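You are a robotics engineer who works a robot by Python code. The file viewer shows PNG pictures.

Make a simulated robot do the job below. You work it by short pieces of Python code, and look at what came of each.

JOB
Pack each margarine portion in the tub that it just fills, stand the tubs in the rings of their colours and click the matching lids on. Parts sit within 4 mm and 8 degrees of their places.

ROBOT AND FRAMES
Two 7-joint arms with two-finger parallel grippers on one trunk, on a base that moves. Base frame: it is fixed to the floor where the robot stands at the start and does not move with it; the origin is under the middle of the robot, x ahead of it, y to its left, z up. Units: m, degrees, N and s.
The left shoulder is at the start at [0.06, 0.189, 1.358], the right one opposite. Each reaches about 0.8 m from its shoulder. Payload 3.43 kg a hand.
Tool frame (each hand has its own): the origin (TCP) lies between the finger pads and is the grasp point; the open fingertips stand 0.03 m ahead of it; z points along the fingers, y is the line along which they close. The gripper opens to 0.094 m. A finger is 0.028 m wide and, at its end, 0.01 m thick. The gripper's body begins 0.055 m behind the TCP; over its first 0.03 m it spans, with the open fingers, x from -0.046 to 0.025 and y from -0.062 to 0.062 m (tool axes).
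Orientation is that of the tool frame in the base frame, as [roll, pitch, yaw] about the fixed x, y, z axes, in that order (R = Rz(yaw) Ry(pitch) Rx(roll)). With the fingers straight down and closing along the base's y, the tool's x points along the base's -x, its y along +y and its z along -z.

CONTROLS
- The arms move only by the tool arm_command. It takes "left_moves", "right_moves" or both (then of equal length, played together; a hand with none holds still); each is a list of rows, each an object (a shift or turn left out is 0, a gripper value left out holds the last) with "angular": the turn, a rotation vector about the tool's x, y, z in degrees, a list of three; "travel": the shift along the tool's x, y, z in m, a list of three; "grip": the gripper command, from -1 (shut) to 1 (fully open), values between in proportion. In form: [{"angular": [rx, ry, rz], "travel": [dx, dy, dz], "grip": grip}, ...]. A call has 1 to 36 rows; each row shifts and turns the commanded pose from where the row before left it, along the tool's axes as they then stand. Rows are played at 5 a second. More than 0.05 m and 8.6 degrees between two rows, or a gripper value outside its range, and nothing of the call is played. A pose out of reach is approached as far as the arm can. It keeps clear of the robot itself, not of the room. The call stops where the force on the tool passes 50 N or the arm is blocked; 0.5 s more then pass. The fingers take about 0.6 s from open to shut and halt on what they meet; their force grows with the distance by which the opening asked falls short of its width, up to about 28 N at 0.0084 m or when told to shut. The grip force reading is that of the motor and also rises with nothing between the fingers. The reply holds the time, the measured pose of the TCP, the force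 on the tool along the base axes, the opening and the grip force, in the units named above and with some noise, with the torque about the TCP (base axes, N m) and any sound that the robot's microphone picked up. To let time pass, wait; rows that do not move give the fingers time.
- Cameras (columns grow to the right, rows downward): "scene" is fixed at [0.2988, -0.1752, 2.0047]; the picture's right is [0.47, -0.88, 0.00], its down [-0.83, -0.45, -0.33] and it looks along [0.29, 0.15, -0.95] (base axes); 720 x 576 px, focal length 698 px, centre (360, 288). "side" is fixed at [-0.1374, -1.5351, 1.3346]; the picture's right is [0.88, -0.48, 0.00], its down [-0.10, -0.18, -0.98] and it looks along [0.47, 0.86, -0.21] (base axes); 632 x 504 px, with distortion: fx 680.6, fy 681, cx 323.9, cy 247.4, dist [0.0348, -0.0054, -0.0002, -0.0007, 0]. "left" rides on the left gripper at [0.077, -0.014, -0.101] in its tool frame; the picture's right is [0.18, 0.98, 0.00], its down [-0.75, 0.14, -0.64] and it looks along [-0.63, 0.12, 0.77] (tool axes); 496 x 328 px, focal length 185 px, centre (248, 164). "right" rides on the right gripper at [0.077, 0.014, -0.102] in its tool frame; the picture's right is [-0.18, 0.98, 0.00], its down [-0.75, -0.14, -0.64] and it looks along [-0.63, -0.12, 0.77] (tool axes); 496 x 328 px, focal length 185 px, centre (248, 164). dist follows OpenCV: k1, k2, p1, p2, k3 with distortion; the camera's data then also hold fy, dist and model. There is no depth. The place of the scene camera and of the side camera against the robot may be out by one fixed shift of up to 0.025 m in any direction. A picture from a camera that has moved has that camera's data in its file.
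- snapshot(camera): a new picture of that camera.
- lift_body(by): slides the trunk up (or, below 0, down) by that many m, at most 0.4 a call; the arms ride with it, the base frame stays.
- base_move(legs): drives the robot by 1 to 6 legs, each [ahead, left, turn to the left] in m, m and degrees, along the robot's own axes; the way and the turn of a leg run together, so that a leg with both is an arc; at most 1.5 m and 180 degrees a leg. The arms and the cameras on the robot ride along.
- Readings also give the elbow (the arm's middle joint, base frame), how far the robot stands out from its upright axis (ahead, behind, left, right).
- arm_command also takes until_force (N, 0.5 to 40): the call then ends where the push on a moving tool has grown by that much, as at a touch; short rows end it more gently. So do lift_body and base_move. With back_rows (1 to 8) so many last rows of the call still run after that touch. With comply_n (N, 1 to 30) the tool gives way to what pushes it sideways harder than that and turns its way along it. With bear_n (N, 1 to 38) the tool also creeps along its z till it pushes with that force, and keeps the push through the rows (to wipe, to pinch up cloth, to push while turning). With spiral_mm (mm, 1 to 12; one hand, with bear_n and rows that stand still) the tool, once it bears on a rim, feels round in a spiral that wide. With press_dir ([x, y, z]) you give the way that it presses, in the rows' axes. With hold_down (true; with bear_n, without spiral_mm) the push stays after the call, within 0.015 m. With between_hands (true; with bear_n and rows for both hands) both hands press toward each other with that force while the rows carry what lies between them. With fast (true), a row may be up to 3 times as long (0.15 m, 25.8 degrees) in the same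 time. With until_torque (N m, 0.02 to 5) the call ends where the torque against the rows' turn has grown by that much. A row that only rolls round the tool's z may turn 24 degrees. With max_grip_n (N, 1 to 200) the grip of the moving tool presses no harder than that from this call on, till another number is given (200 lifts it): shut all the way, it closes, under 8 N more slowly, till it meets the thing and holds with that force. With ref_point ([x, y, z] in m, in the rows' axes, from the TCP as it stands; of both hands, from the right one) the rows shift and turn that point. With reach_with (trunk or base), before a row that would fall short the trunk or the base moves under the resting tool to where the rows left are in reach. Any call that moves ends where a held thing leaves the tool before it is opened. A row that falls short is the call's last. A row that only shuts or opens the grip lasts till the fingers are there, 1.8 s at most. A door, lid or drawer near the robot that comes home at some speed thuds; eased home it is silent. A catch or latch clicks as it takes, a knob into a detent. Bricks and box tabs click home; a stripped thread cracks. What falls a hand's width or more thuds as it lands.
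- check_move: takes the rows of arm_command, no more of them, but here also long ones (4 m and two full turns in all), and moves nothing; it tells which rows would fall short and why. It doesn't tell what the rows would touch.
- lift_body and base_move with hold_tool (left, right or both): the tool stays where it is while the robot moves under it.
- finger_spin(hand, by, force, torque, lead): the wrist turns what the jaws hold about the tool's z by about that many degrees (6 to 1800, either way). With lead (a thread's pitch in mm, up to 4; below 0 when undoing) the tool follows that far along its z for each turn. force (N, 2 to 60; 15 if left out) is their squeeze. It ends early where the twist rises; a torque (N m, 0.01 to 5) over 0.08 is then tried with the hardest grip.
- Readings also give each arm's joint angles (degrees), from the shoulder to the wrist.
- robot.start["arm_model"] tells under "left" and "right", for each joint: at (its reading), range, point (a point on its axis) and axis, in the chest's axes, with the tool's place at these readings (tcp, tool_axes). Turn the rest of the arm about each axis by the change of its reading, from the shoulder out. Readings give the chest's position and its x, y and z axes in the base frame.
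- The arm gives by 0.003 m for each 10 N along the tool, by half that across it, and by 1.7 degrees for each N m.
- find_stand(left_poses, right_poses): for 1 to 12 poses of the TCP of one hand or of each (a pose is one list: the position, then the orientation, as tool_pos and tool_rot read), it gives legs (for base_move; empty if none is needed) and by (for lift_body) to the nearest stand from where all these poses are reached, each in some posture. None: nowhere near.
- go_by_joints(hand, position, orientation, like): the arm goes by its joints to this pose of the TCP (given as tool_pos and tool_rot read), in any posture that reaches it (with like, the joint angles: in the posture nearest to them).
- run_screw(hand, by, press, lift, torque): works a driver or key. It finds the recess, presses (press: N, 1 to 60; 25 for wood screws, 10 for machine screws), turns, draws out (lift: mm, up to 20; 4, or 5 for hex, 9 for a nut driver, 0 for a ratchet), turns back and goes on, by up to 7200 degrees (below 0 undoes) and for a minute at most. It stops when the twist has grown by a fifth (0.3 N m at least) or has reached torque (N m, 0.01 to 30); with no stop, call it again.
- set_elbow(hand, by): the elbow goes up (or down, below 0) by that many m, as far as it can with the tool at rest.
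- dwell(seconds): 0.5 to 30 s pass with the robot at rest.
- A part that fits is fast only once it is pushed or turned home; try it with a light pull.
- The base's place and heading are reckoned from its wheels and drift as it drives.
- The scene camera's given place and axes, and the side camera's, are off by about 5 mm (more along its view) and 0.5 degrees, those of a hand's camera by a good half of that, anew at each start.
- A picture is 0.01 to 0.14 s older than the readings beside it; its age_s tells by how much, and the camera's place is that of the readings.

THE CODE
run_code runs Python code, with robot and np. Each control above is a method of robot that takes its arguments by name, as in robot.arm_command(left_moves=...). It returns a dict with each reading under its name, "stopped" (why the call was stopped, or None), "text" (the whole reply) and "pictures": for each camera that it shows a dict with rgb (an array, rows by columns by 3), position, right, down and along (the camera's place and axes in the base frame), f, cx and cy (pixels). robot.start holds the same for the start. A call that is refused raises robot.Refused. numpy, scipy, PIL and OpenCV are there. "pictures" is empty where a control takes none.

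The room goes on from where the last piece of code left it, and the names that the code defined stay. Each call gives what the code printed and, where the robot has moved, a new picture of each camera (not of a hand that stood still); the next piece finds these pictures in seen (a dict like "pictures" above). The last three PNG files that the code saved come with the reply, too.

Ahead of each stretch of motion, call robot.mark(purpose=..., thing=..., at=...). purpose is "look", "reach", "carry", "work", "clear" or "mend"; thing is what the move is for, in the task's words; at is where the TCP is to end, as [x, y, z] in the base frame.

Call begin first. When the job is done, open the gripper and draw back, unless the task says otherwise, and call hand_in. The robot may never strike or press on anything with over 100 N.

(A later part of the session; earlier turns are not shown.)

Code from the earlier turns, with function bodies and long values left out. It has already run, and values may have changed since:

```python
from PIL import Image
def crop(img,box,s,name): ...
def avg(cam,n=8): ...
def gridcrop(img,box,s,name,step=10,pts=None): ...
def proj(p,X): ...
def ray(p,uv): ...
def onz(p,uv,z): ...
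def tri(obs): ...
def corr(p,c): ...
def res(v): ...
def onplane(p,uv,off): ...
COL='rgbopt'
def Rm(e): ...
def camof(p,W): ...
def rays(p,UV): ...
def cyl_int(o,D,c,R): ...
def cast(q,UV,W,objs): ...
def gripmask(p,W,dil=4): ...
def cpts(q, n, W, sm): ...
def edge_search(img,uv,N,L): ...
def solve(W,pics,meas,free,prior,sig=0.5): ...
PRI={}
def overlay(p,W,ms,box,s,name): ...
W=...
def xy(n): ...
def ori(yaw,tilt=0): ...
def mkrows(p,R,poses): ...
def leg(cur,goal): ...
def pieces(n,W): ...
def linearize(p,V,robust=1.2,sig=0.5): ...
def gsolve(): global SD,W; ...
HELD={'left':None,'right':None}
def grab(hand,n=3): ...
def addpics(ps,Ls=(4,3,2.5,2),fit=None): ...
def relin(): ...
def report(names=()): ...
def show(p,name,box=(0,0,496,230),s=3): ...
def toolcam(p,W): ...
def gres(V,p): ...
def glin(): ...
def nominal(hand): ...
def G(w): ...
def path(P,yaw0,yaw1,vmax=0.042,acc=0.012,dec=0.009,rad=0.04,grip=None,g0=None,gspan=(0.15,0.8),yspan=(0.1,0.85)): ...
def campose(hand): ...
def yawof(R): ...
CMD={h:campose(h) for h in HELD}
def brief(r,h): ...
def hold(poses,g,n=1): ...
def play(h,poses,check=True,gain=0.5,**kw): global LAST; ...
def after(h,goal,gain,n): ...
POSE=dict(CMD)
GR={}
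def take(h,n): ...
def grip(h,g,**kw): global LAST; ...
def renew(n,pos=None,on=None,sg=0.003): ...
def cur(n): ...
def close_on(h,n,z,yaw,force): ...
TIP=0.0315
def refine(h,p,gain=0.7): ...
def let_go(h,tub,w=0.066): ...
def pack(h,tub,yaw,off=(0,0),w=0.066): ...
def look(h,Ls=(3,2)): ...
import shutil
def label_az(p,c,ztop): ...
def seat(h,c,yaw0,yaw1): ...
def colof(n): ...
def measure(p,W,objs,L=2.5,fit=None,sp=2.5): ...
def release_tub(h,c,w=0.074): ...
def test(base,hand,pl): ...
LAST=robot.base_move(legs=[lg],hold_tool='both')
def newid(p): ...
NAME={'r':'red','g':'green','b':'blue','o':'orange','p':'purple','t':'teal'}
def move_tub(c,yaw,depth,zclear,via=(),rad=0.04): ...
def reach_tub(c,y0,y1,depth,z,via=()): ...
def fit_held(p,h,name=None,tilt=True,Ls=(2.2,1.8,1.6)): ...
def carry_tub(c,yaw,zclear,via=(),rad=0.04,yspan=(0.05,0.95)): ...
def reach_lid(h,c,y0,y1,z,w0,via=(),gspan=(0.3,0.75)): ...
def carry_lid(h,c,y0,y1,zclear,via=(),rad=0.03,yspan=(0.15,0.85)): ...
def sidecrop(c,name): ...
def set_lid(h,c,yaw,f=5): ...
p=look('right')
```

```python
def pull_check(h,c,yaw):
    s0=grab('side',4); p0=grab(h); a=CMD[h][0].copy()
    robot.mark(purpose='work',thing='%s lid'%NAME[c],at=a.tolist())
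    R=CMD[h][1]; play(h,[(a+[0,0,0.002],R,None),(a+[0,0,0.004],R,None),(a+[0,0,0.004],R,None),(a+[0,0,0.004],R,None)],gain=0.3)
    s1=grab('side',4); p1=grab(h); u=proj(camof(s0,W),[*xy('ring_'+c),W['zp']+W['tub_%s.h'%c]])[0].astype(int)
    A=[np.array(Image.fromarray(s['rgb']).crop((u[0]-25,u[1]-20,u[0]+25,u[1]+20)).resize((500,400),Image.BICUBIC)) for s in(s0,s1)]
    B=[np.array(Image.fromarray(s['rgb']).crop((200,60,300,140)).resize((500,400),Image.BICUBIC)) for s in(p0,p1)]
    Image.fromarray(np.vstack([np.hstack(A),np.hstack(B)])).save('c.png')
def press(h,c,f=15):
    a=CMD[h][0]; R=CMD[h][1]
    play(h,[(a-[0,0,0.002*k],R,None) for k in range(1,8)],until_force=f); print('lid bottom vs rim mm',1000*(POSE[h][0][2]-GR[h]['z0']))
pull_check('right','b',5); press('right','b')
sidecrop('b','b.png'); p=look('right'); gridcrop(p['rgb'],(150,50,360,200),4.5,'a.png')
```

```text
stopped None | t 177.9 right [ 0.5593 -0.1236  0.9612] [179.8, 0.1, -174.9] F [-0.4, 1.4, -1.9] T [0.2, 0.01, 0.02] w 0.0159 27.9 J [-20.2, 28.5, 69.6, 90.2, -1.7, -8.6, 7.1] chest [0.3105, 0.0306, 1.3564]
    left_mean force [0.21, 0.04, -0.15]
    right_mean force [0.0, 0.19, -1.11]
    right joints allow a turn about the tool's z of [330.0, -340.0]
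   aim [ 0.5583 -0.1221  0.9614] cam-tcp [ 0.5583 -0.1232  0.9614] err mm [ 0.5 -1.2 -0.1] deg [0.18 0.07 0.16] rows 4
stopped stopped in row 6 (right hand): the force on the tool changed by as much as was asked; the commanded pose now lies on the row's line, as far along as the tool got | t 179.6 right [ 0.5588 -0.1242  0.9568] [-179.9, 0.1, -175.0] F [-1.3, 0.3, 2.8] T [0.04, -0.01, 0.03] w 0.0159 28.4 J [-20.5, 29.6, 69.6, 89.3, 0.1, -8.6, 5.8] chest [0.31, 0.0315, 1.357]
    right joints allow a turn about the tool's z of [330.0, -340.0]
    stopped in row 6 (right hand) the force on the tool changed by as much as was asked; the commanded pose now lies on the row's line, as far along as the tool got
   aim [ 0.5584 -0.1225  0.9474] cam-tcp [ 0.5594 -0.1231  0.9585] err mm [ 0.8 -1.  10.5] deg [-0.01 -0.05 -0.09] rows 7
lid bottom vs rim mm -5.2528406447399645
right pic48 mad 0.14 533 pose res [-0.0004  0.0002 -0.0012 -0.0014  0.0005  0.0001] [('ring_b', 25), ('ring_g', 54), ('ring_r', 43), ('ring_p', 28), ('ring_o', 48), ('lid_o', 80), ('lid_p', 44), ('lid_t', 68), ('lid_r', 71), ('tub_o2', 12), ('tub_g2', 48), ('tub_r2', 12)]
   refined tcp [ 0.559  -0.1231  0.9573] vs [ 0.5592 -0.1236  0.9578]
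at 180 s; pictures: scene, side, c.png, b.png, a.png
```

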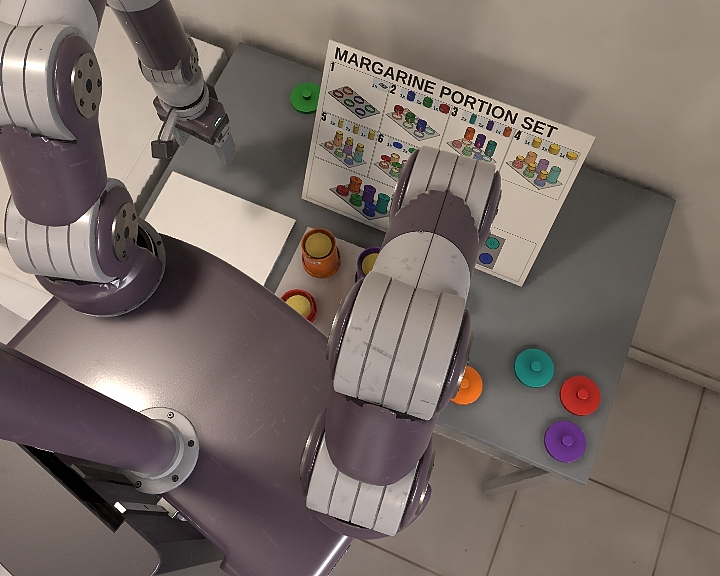

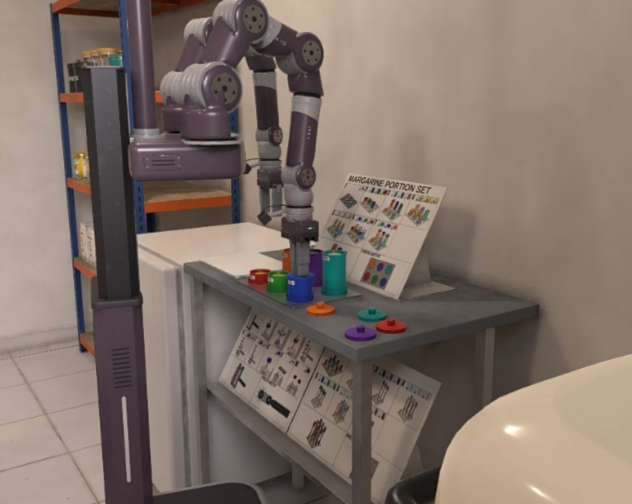

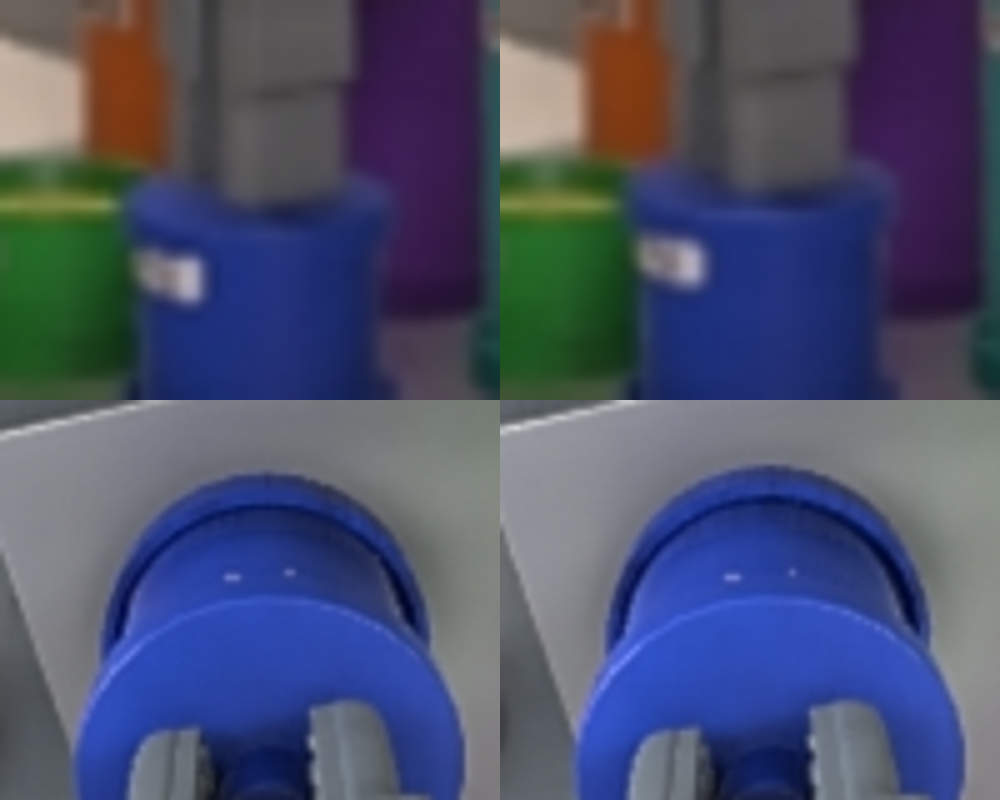

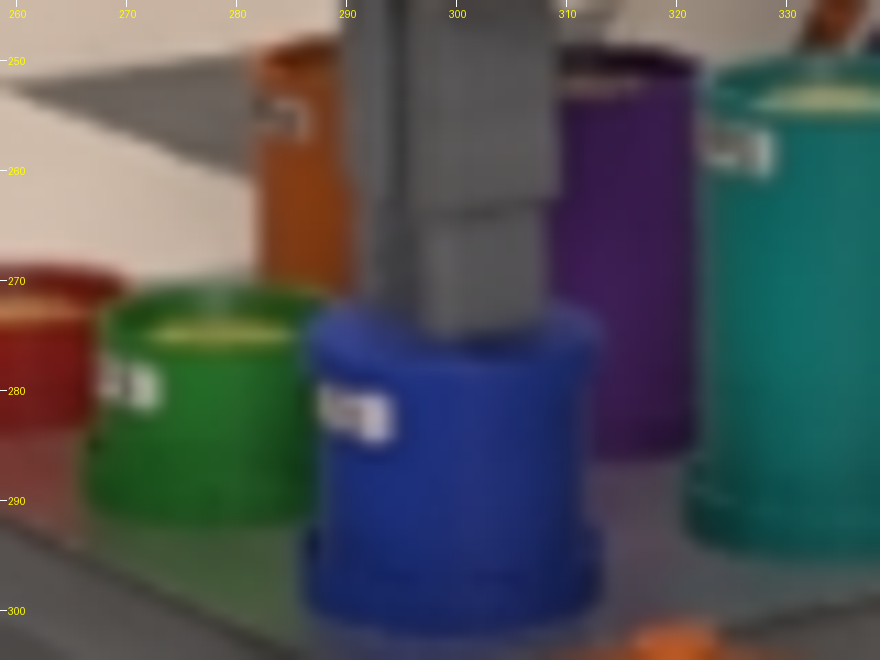

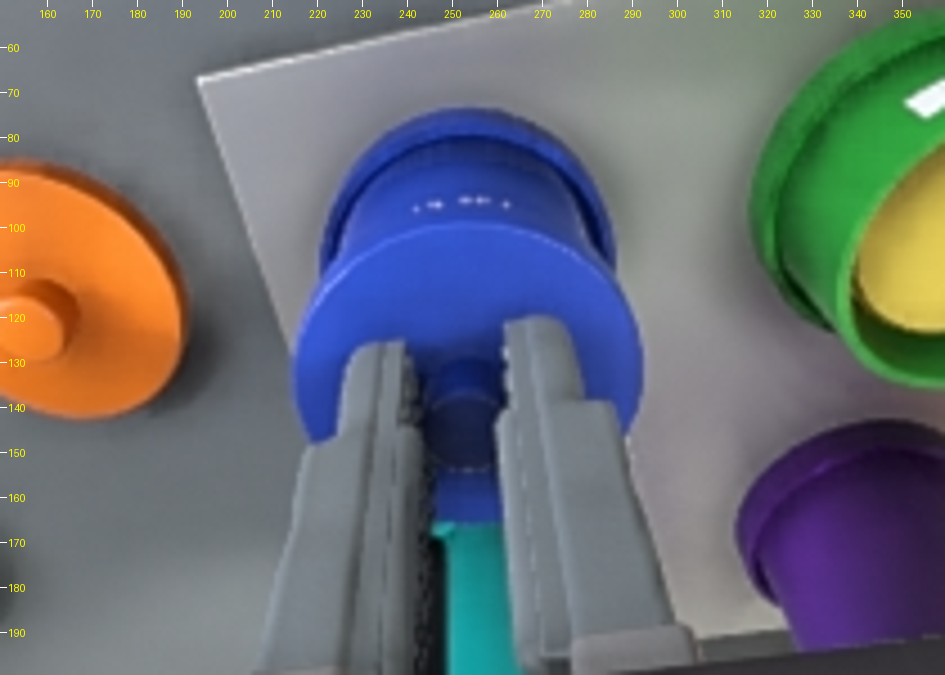

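```python
def release_lid(h,c):
    robot.mark(purpose='clear',thing=NAME[c]+' lid',at=(CMD[h][0]+[0,0,0.04]).tolist())
    grip(h,G(0.036)); HELD[h]=None
    k='zl'+c; W[k]=W['zp']+W['tub_%s.h'%c]-0.0055; PRI[k]=(W[k],0.002)
    m=renew(GR[h]['n'],POSE[h][0][:2],k,0.002); renew(cur('tub_'+c),POSE[h][0][:2],None,0.001)
    p=look(h); print('lid off ring mm',((xy(m)-xy('ring_'+c))*1000).round(1),'bottom vs rim',round(1000*(W[k]-W['zp']-W['tub_%s.h'%c]),1)); overlay(p,W,p['ms'],(150,50,360,200),4,'a.png')
release_lid('right','b')
reach_lid('right','r',5,-5,0.995,0.036)
CMD['left']=POSE['left']=campose('left')
a=CMD['left'][0]; e=[*xy('lid_g'),W['zt']+W['Hl']+TIP+0.006]
robot.mark(purpose='reach',thing='green lid',at=e)
play('left',path([a,[0.85,0.305,0.95],[e[0],e[1],0.94],e],yawof(CMD['left'][1]),0,rad=0.03,grip=G(0.036),g0=G(0.074),gspan=(0,0.5)))
p=look('left'); print(xy('lid_g')); show(p,'b.png',s=2.5)
```

```text
stopped None | t 180.2 right [ 0.5587 -0.1243  0.9566] [-179.8, 0.1, -175.0] F [-0.1, -0.1, 0.3] T [0.0, 0.03, 0.01] w 0.036 0.0 J [-20.6, 29.6, 69.6, 89.3, 0.3, -8.7, 5.7] chest [0.3105, 0.0315, 1.3571]
    left_mean force [0.34, -0.19, 0.01]
    right_mean force [-0.01, 0.13, 0.61]
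    right joints allow a turn about the tool's z of [330.0, -340.0]
   aim [ 0.559  -0.1232  0.9574] cam-tcp [ 0.5593 -0.1232  0.9583] err mm [ 0.  -0.4  0.2] deg [-0.04  0.05  0.  ] rows 1
right pic49 mad 0.13 553 pose res [-0.0003  0.0002 -0.0012 -0.0014  0.0003  0.0001] [('ring_b', 46), ('ring_g', 54), ('ring_r', 43), ('ring_t', 11), ('ring_p', 7), ('ring_o', 47), ('lid_o', 79), ('lid_p', 44), ('lid_t', 66), ('lid_r', 71), ('tub_o2', 12), ('tub_g2', 48), ('tub_r2', 12), ('lid_b1', 13)]
   refined tcp [ 0.5589 -0.1232  0.957 ] vs [ 0.5591 -0.1236  0.9576]
lid off ring mm [-0.5 -0.6] bottom vs rim -5.1
stopped None | t 183.9 right [ 0.6352 -0.403   0.903 ] [179.9, -0.1, 175.3] F [-0.2, -0.5, 0.3] T [0.0, 0.01, 0.0] w 0.036 0.1 J [28.9, 62.8, 39.7, 65.4, 0.4, 12.1, -34.3] chest [0.3111, 0.0292, 1.3619]
    right joints allow a turn about the tool's z of [200.0, -140.0]
   aim [ 0.6344 -0.403   0.903 ] cam-tcp [ 0.6343 -0.4037  0.9019] err mm [ 0.2 -0.4 -0.7] deg [0.07 0.08 0.27] rows 14
right pic50 mad 0.08 157 pose res [ 0.0002  0.0003  0.0006  0.0009 -0.0017 -0.0014] [('lid_p', 41), ('lid_t', 76), ('lid_r', 40)]
   refined tcp [ 0.6346 -0.4034  0.9026] vs [ 0.6346 -0.4034  0.9023]
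[ 0.6344 -0.403 ]
stopped None | t 187.2 left [0.915  0.2702 0.9059] [179.8, 0.0, 179.7] F [0.2, 0.1, 0.4] T [0.0, 0.02, -0.04] w 0.0374 0.1 J [16.8, 92.3, 12.2, 31.4, -0.1, 44.0, -7.2] chest [0.3126, 0.0289, 1.3602]
    left joints allow a turn about the tool's z of [160.0, -180.0]
   aim [0.9159 0.2718 0.9055] cam-tcp [0.9152 0.2688 0.9041] err mm [-0.8 -2.4 -0.7] deg [ 0.17  0.06 -0.24] rows 11
left pic51 mad 0.26 41 pose res [ 0.0001 -0.0003  0.0011 -0.0001 -0.0014 -0.0002] [('lid_g', 41)]
   refined tcp [0.9154 0.2685 0.9054] vs [0.9151 0.2693 0.9048]
[0.916 0.272]
at 187 s; pictures: scene, right, left, side, a.png, c.png, b.png
```

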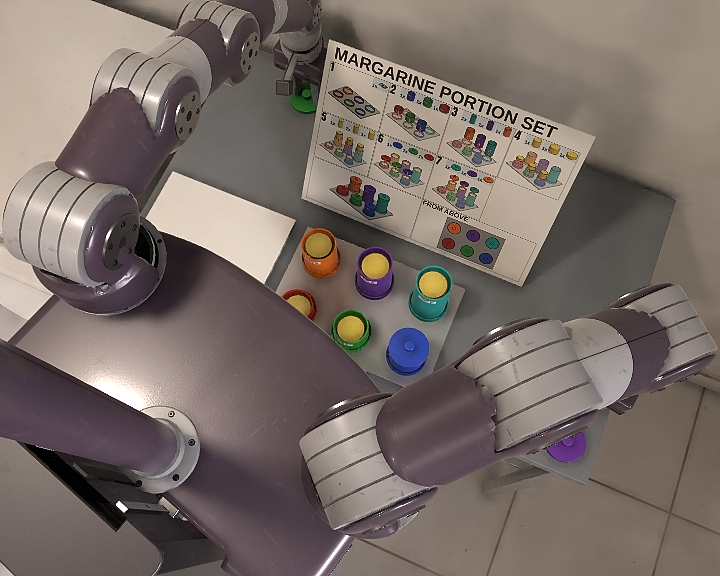

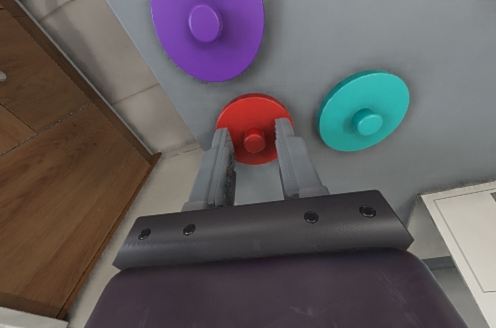

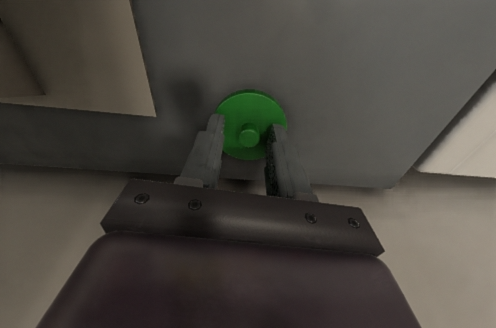

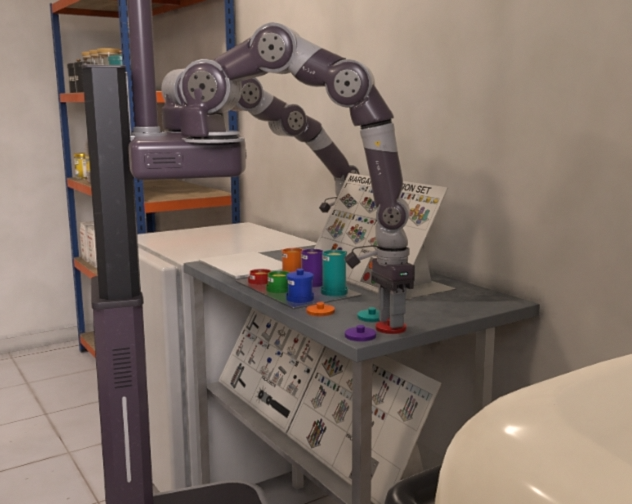

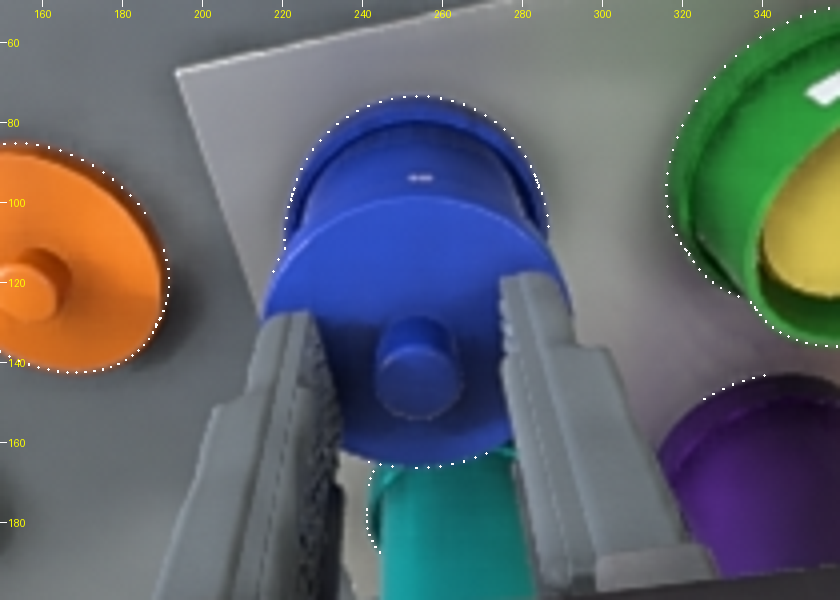

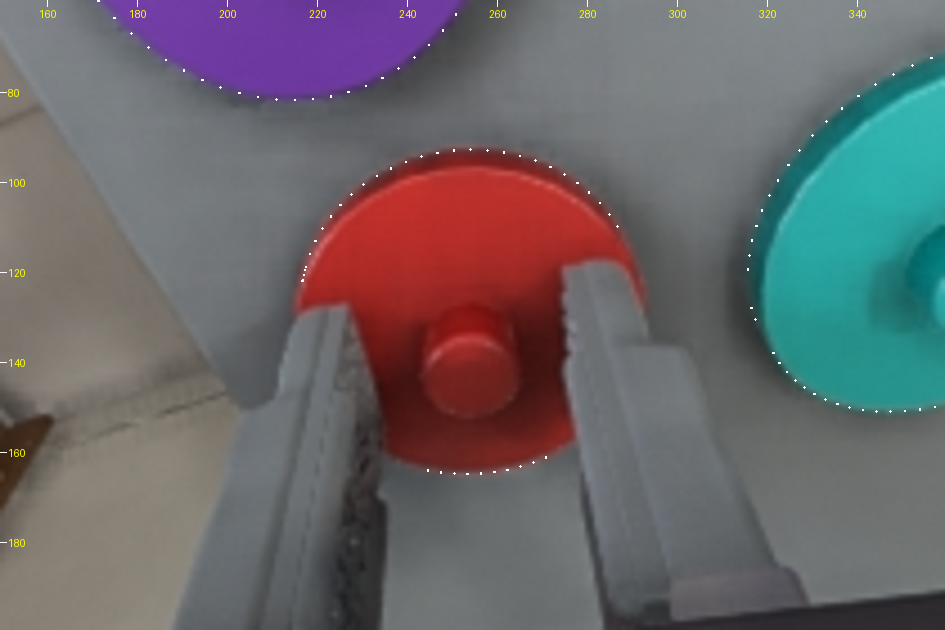

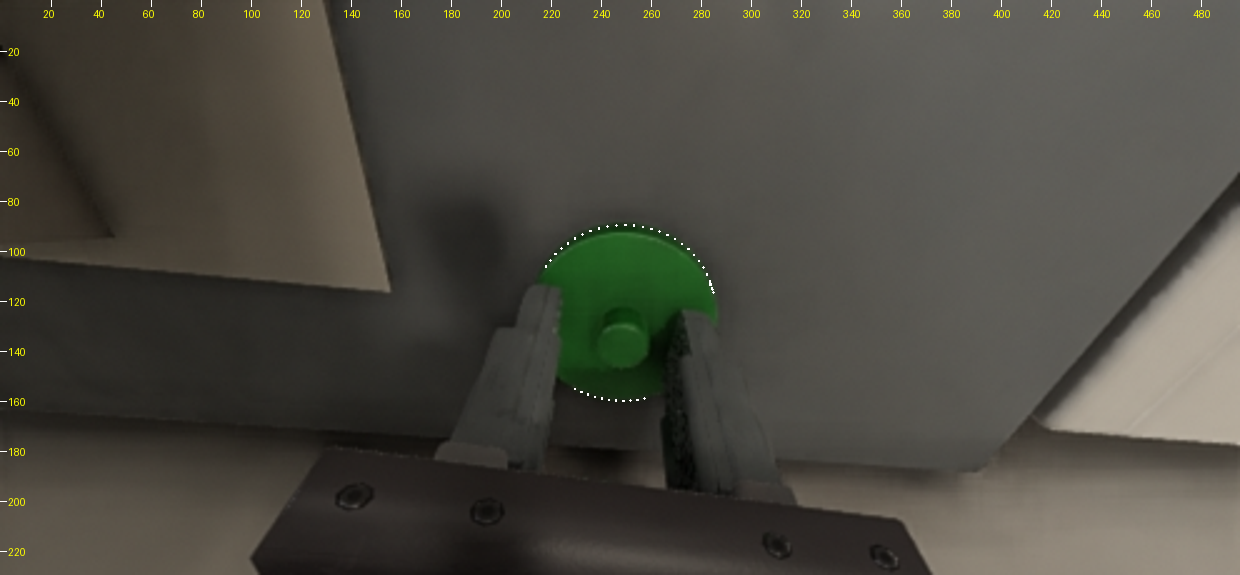

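```python
def carry_lid(h,c,y0,y1,zclear,via=(),rad=0.03,yspan=(0.15,0.85),zup=None):
    close_on(h,cur('lid_'+c),W['zt']+W['Hl']+TIP+0.001,y0,200)
    p=grab(h); v0=fit_held(p,h,tilt=False); assert 0.014<LAST[h+'_width']<0.018
    d=GR[h]['drop']; a=CMD[h][0]; n=cur('tub_'+c); e=xy(n)-(ori(y1)@[v0[0],v0[1],0])[:2]; rim=W['zp']+W['tub_%s.h'%c]; z=zclear+d
    robot.mark(purpose='carry',thing='%s lid onto the %s tub'%(NAME[c],NAME[c]),at=[*e,rim+d-0.005])
    play(h,path([a,[a[0],a[1],zup or z]]+list(via)+[[*e,max(z,rim+d+0.022)],[*e,rim+d+0.008]],y0,y1,rad=rad,yspan=yspan))
    p=look(h); print(xy(n),'ring',xy('ring_'+c),'rim',rim); v=fit_held(p,h,'a.png',tilt=False); GR[h]['v']=v0
    sidecrop(c,'b.png')
carry_lid('left','g',0,-20,0.95,via=[[0.85,0.305,0.95],[0.62,0.25,0.995]],rad=0.04,zup=0.935,yspan=(0.45,0.9))
```

```text
stopped None | t 187.9 left [0.9164 0.2733 0.9006] [179.8, -0.1, -179.7] F [0.1, -0.7, 0.7] T [-0.03, 0.05, -0.01] w 0.016 28.0 J [17.1, 94.3, 10.8, 29.9, -0.1, 44.9, -7.0] chest [0.3124, 0.0287, 1.3602]
    left joints allow a turn about the tool's z of [160.0, -180.0]
   aim [0.916  0.272  0.9004] cam-tcp [0.9167 0.2734 0.9015] err mm [0.6 1.4 0.7] deg [ 0.19 -0.03  0.15] rows 2
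holding lid_g {'n': 'lid_g', 'drop': np.float64(0.04162166407404211)}
held: bottom offset mm [ 0.5  0.2 41.7] expected drop 41.6 lean [0. 0.] n 51 mad 0.45
stopped None | t 193.9 left [ 0.5507 -0.0235  0.9572] [-180.0, 0.1, 160.0] F [0.0, 0.5, 0.1] T [-0.01, -0.02, 0.01] w 0.016 27.6 J [-46.9, 37.9, 58.9, 86.2, -1.2, -3.2, 37.7] chest [0.3109, 0.0284, 1.3622]
    left joints allow a turn about the tool's z of [360.0, -300.0]
   aim [ 0.5505 -0.0231  0.9555] cam-tcp [ 0.5514 -0.0225  0.9557] err mm [0.5 0.3 0.8] deg [-0.06 -0.01 -0.14] rows 20
left pic52 mad 0.14 362 pose res [-0.0002 -0.0002 -0.0002 -0.0044 -0.0001  0.0002] [('ring_b', 28), ('ring_g', 32), ('ring_r', 56), ('ring_p', 10), ('ring_o', 53), ('lid_o', 58), ('lid_t', 16), ('lid_r', 14), ('tub_o2', 27), ('tub_r2', 35), ('lid_b1', 33)]
   refined tcp [ 0.5511 -0.0232  0.9556] vs [ 0.5511 -0.0229  0.9563]
[ 0.5502 -0.0228] ring [ 0.5501 -0.0228] rim 0.9058622871359532
held: bottom offset mm [ 0.9 -0.1 42.8] expected drop 41.6 lean [-0. -0.] n 46 mad 0.57
at 194 s; pictures: scene, left, side, a.png, b.png
```

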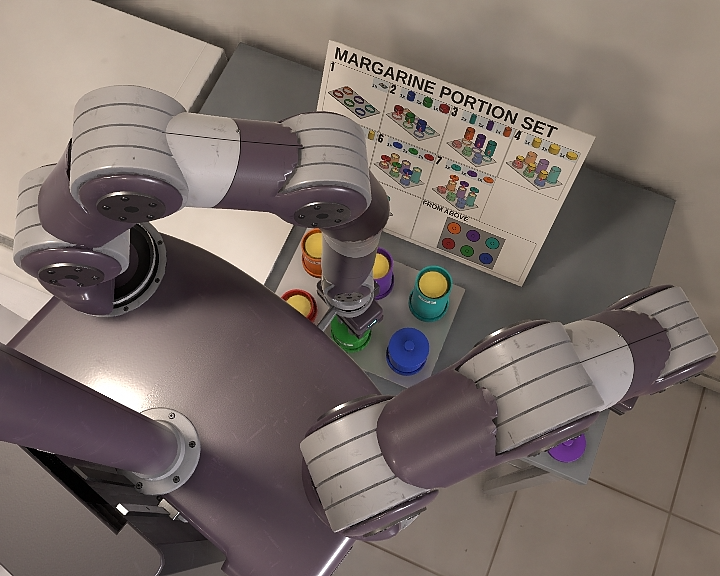

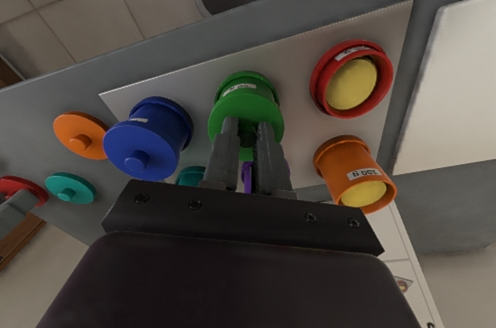

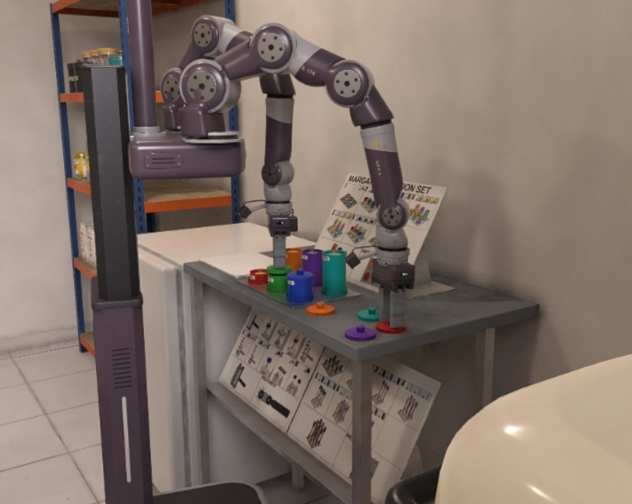

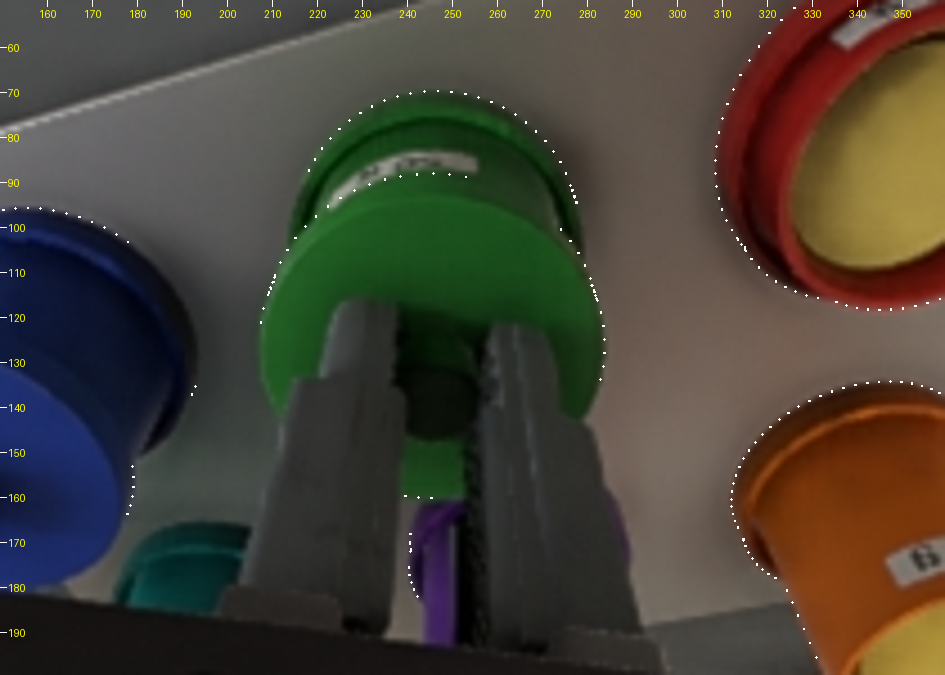

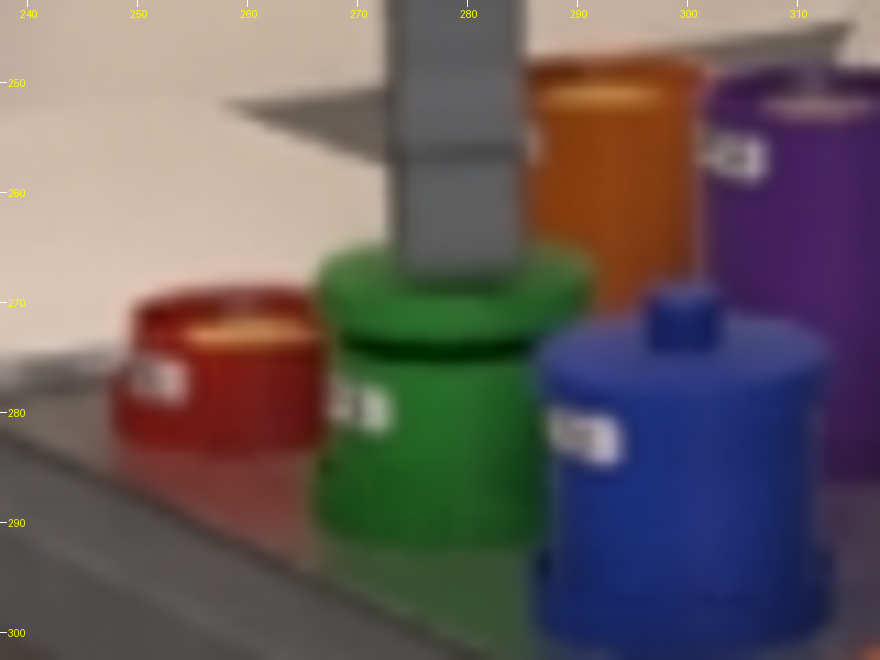

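```python
def set_lid(h,c,yaw,f=7):
    v=GR[h]['v']; d=GR[h]['drop']; e=xy(cur('tub_'+c))-(ori(yaw)@[v[0],v[1],0])[:2]; a=CMD[h][0]; z0=W['zp']+W['tub_%s.h'%c]+d; GR[h]['z0']=z0
    robot.mark(purpose='work',thing='%s lid'%NAME[c],at=[*e,z0-0.0055])
    play(h,path([a,[*e,a[2]-0.003],[*e,z0-0.011]],yaw,yaw,vmax=0.003,rad=0.002),until_force=f); dz=POSE[h][0][2]-z0; print('lid bottom vs rim mm',1000*dz)
    return 'snap' in str(LAST.get('heard')) and dz<-0.003
def click_lid(h,c,yaw):
    ok=set_lid(h,c,yaw)
    if ok: look(h); pull_check(h,c,yaw); press(h,c,10)
    sidecrop(c,'b.png'); return ok
print(click_lid('left','g',-20))
```

```text
stopped stopped in row 7 (left hand): the force on the tool changed by as much as was asked; the commanded pose now lies on the row's line, as far along as the tool got | t 195.8 left [ 0.5505 -0.0225  0.9425] [-180.0, 0.0, 160.0] F [-1.3, 0.4, -0.4] T [0.03, 0.0, -0.01] w 0.016 28.2 J [-46.9, 43.3, 55.8, 85.8, -0.9, -5.1, 37.4] chest [0.3103, 0.0264, 1.3648]
    left joints allow a turn about the tool's z of [360.0, -300.0]
    heard snap
    stopped in row 7 (left hand) the force on the tool changed by as much as was asked; the commanded pose now lies on the row's line, as far along as the tool got
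   aim [ 0.5506 -0.0232  0.9366] cam-tcp [ 0.5515 -0.0233  0.9438] err mm [0.5 0.2 6.7] deg [-0.11  0.01 -0.04] rows 7
lid bottom vs rim mm -4.288083622435157
left pic53 mad 0.13 302 pose res [-0.0005  0.0003 -0.0008 -0.0016  0.0007 -0.0005] [('ring_b', 27), ('ring_g', 20), ('ring_r', 55), ('ring_o', 49), ('lid_o', 48), ('lid_t', 18), ('lid_r', 11), ('tub_o2', 18), ('tub_r2', 36), ('lid_b1', 20)]
   refined tcp [ 0.5508 -0.0232  0.9429] vs [ 0.5511 -0.023   0.9433]
stopped None | t 196.6 left [ 0.5514 -0.0217  0.9461] [-180.0, 0.1, 160.0] F [-0.8, 0.0, -1.1] T [-0.03, -0.02, 0.05] w 0.016 28.2 J [-46.8, 42.5, 55.9, 86.4, -0.9, -5.1, 37.3] chest [0.3104, 0.0266, 1.3648]
    left_mean force [-0.24, 0.01, -0.46]
    right_mean force [-0.14, -0.19, -0.02]
    left joints allow a turn about the tool's z of [360.0, -300.0]
   aim [ 0.5509 -0.0231  0.947 ] cam-tcp [ 0.5511 -0.0225  0.9461] err mm [ 0.3  0.9 -0.9] deg [-0.01 -0.04  0.05] rows 4
stopped stopped in row 5 (left hand): the force on the tool changed by as much as was asked; the commanded pose now lies on the row's line, as far along as the tool got | t 198.1 left [ 0.5519 -0.0231  0.9428] [-180.0, 0.1, 160.0] F [0.9, -0.3, -0.5] T [0.04, -0.05, -0.04] w 0.016 27.7 J [-46.8, 43.3, 55.9, 85.8, -0.5, -5.2, 37.0] chest [0.3104, 0.0264, 1.3647]
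    left joints allow a turn about the tool's z of [360.0, -300.0]
    stopped in row 5 (left hand) the force on the tool changed by as much as was asked; the commanded pose now lies on the row's line, as far along as the tool got
   aim [ 0.551  -0.0228  0.9327] cam-tcp [ 0.5515 -0.0222  0.9441] err mm [ 0.7  0.3 10.9] deg [ 0.03 -0.08 -0.04] rows 7
lid bottom vs rim mm -3.9773389946471394
True
at 198 s; pictures: scene, left, side, c.png, b.png
```

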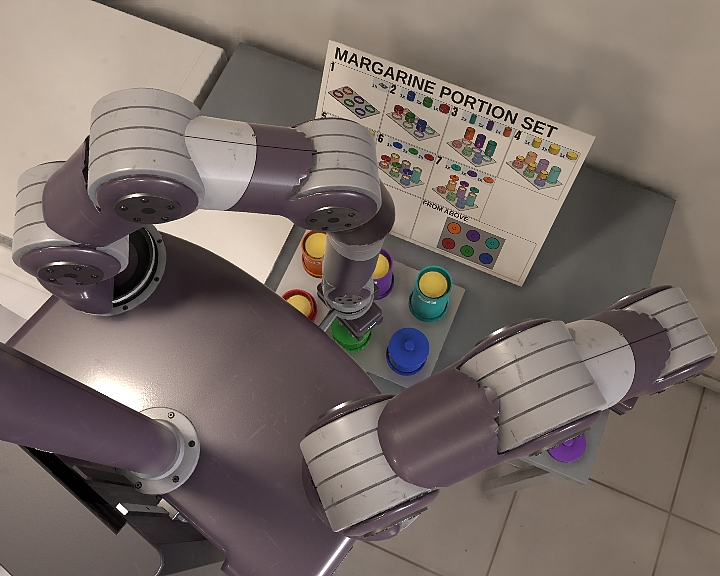

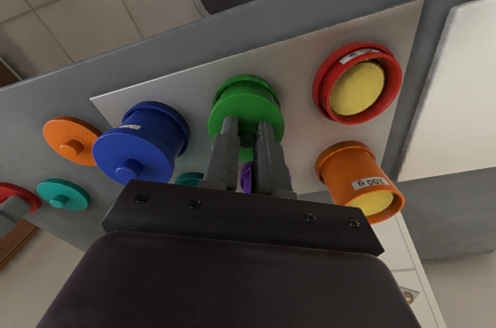

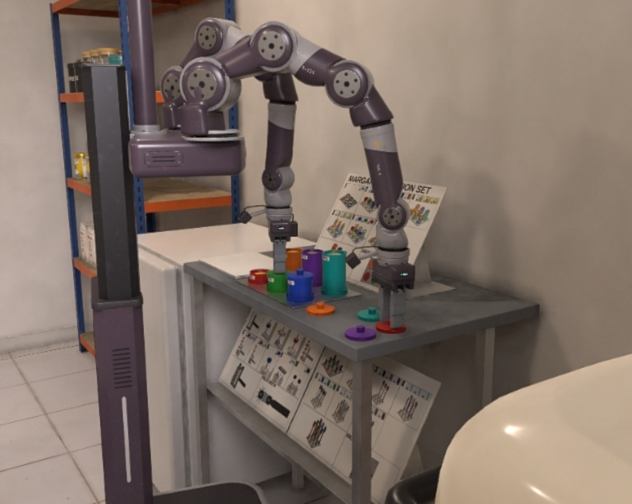

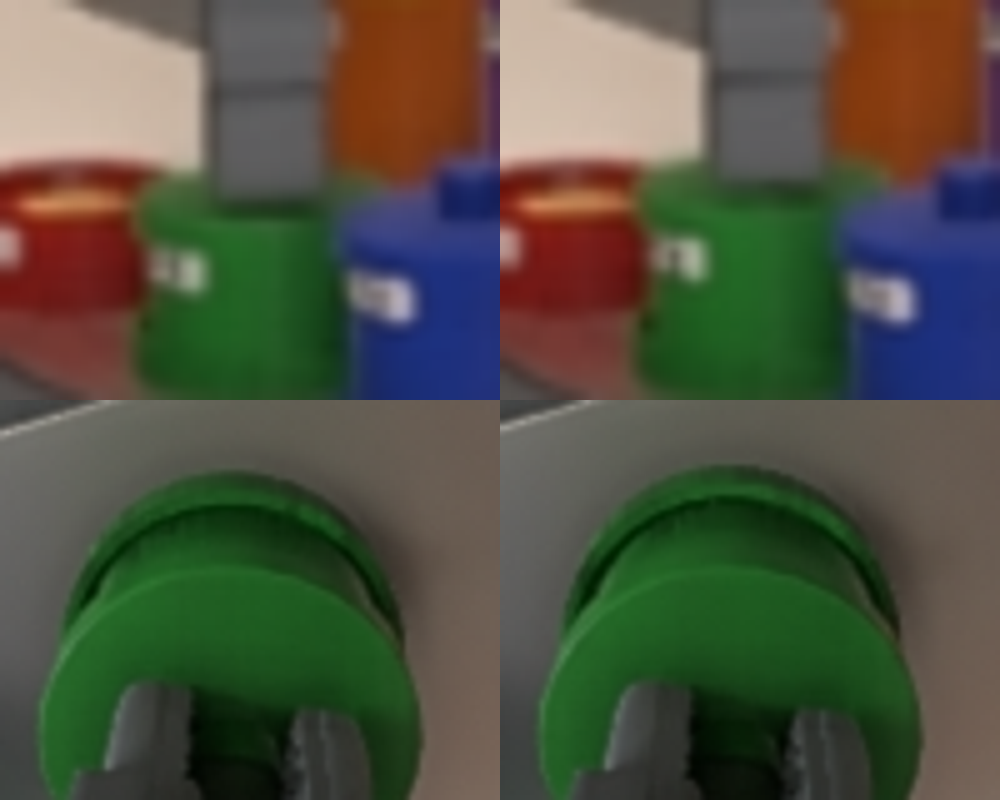

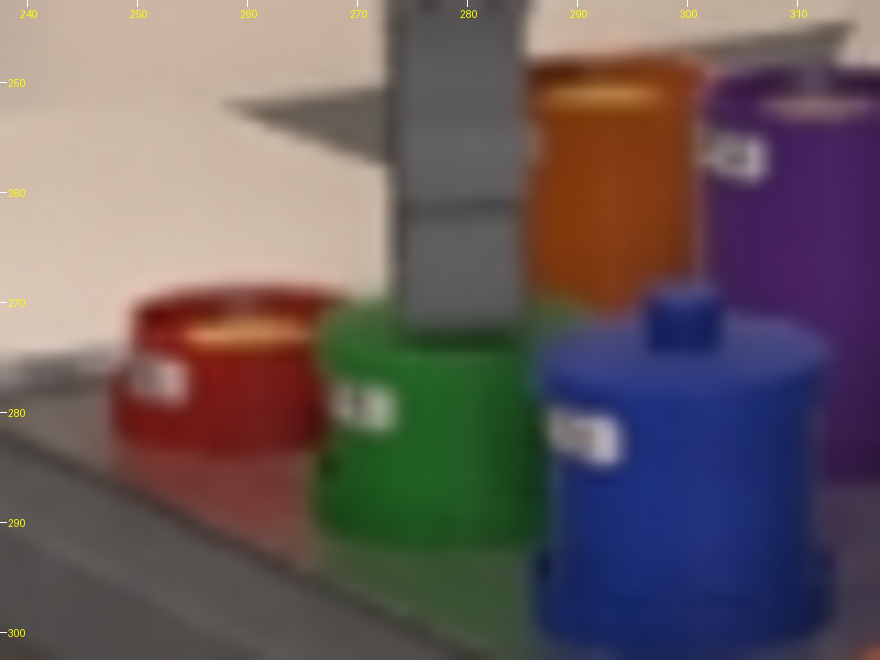

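```python
release_lid('left','g'); shutil.copy('a.png','c.png')
a=CMD['left'][0]; e=[0.62,0.38,1.09]
robot.mark(purpose='clear',thing='green lid',at=e)
play('left',path([a,[a[0],a[1],1.01],[0.61,0.16,1.03],e],-20,10,rad=0.04,grip=1,g0=G(0.036),gspan=(0.2,0.8)))
CMD['right']=POSE['right']=campose('right'); look('right')
carry_lid('right','r',-5,15,0.96,via=[[0.565,-0.15,1.002]])
```

```text
stopped None | t 199.0 left [ 0.5514 -0.023   0.9426] [-180.0, 0.0, 160.0] F [-0.2, 0.4, 0.0] T [0.0, 0.01, -0.01] w 0.0358 0.0 J [-46.9, 43.3, 55.9, 85.7, -0.4, -5.2, 36.9] chest [0.3102, 0.0265, 1.3649]
    left_mean force [0.07, 0.13, 0.27]
    right_mean force [-0.22, 0.51, -0.02]
    left joints allow a turn about the tool's z of [360.0, -300.0]
   aim [ 0.5517 -0.0225  0.9436] cam-tcp [ 0.5511 -0.0221  0.9439] err mm [-0.5  0.1 -0.2] deg [ 0.06  0.02 -0.01] rows 1
left pic54 mad 0.13 336 pose res [-0.0003 -0.0001 -0.0012 -0.0026  0.0006  0.0001] [('ring_b', 28), ('ring_g', 41), ('ring_r', 54), ('ring_p', 13), ('ring_o', 37), ('lid_o', 49), ('lid_t', 18), ('lid_r', 11), ('tub_o2', 20), ('tub_r2', 36), ('lid_b1', 20), ('lid_g1', 9)]
   refined tcp [ 0.5508 -0.0225  0.9426] vs [ 0.5512 -0.0224  0.9434]
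lid off ring mm [1.8 0.4] bottom vs rim -6.7
stopped None | t 203.3 left [0.6186 0.3797 1.0894] [-179.9, -0.1, -169.6] F [0.1, 0.4, -1.0] T [-0.02, 0.02, 0.02] w 0.0923 0.1 J [48.5, 17.1, 46.4, 108.0, -0.1, 8.6, -28.4] chest [0.3112, 0.0295, 1.3645]
    left joints allow a turn about the tool's z of [140.0, -360.0]
   aim [0.62 0.38 1.09] cam-tcp [0.6182 0.381  1.0896] err mm [-1.7  0.5 -0.5] deg [0.01 0.11 0.2 ] rows 16
right pic55 mad 0.08 163 pose res [ 0.0001 -0.0006  0.0004 -0.0004 -0.0015 -0.0005] [('lid_p', 41), ('lid_t', 82), ('lid_r', 40)]
   refined tcp [ 0.6348 -0.4031  0.9027] vs [ 0.6345 -0.4024  0.9021]
stopped None | t 204.0 right [ 0.6348 -0.4034  0.9026] [179.9, -0.2, 175.3] F [0.1, -0.3, 0.9] T [0.05, 0.02, -0.02] w 0.0158 27.7 J [28.9, 63.6, 40.5, 63.5, 0.3, 12.4, -34.2] chest [0.311, 0.0296, 1.3645]
    right joints allow a turn about the tool's z of [200.0, -130.0]
   aim [ 0.6345 -0.4029  0.9007] cam-tcp [ 0.634  -0.4008  0.9006] err mm [-0.2  1.1  0.7] deg [0.1  0.12 0.25] rows 2
holding lid_r {'n': 'lid_r', 'drop': np.float64(0.04162139940991205)}
held: bottom offset mm [-0.1 -0.2 40.7] expected drop 41.6 lean [0. 0.] n 57 mad 0.25
stopped None | t 208.8 right [0.5418 0.0768 0.9394] [-179.7, 0.2, -165.0] F [0.6, -0.3, 0.0] T [-0.03, 0.02, -0.02] w 0.0158 27.9 J [-59.9, 52.6, 37.4, 90.8, 26.7, -1.0, 8.4] chest [0.3109, 0.0317, 1.3539]
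    right joints allow a turn about the tool's z of [130.0, -210.0]
   aim [0.5411 0.0775 0.9406] cam-tcp [0.5417 0.0778 0.9389] err mm [ 0.6 -0.1 -1.5] deg [-0.25 -0.33  0.21] rows 19
right pic56 mad 0.15 272 pose res [-0.0001 -0.0002  0.0003  0.0006 -0.     -0.0005] [('ring_b', 42), ('ring_g', 37), ('ring_r', 23), ('ring_t', 38), ('ring_p', 19), ('tub_p2', 6), ('tub_t2', 26), ('lid_b1', 23), ('tub_b3', 5), ('lid_g1', 53)]
   refined tcp [0.5416 0.0776 0.9393] vs [0.5418 0.0774 0.9391]
[0.5413 0.0774] ring [0.5412 0.0764] rim 0.8910216953563637
held: bottom offset mm [ 0.9 -0.3 42.5] expected drop 41.6 lean [-0.  0.] n 54 mad 0.63
at 209 s; pictures: scene, right, left, side, c.png, a.png, b.png
```

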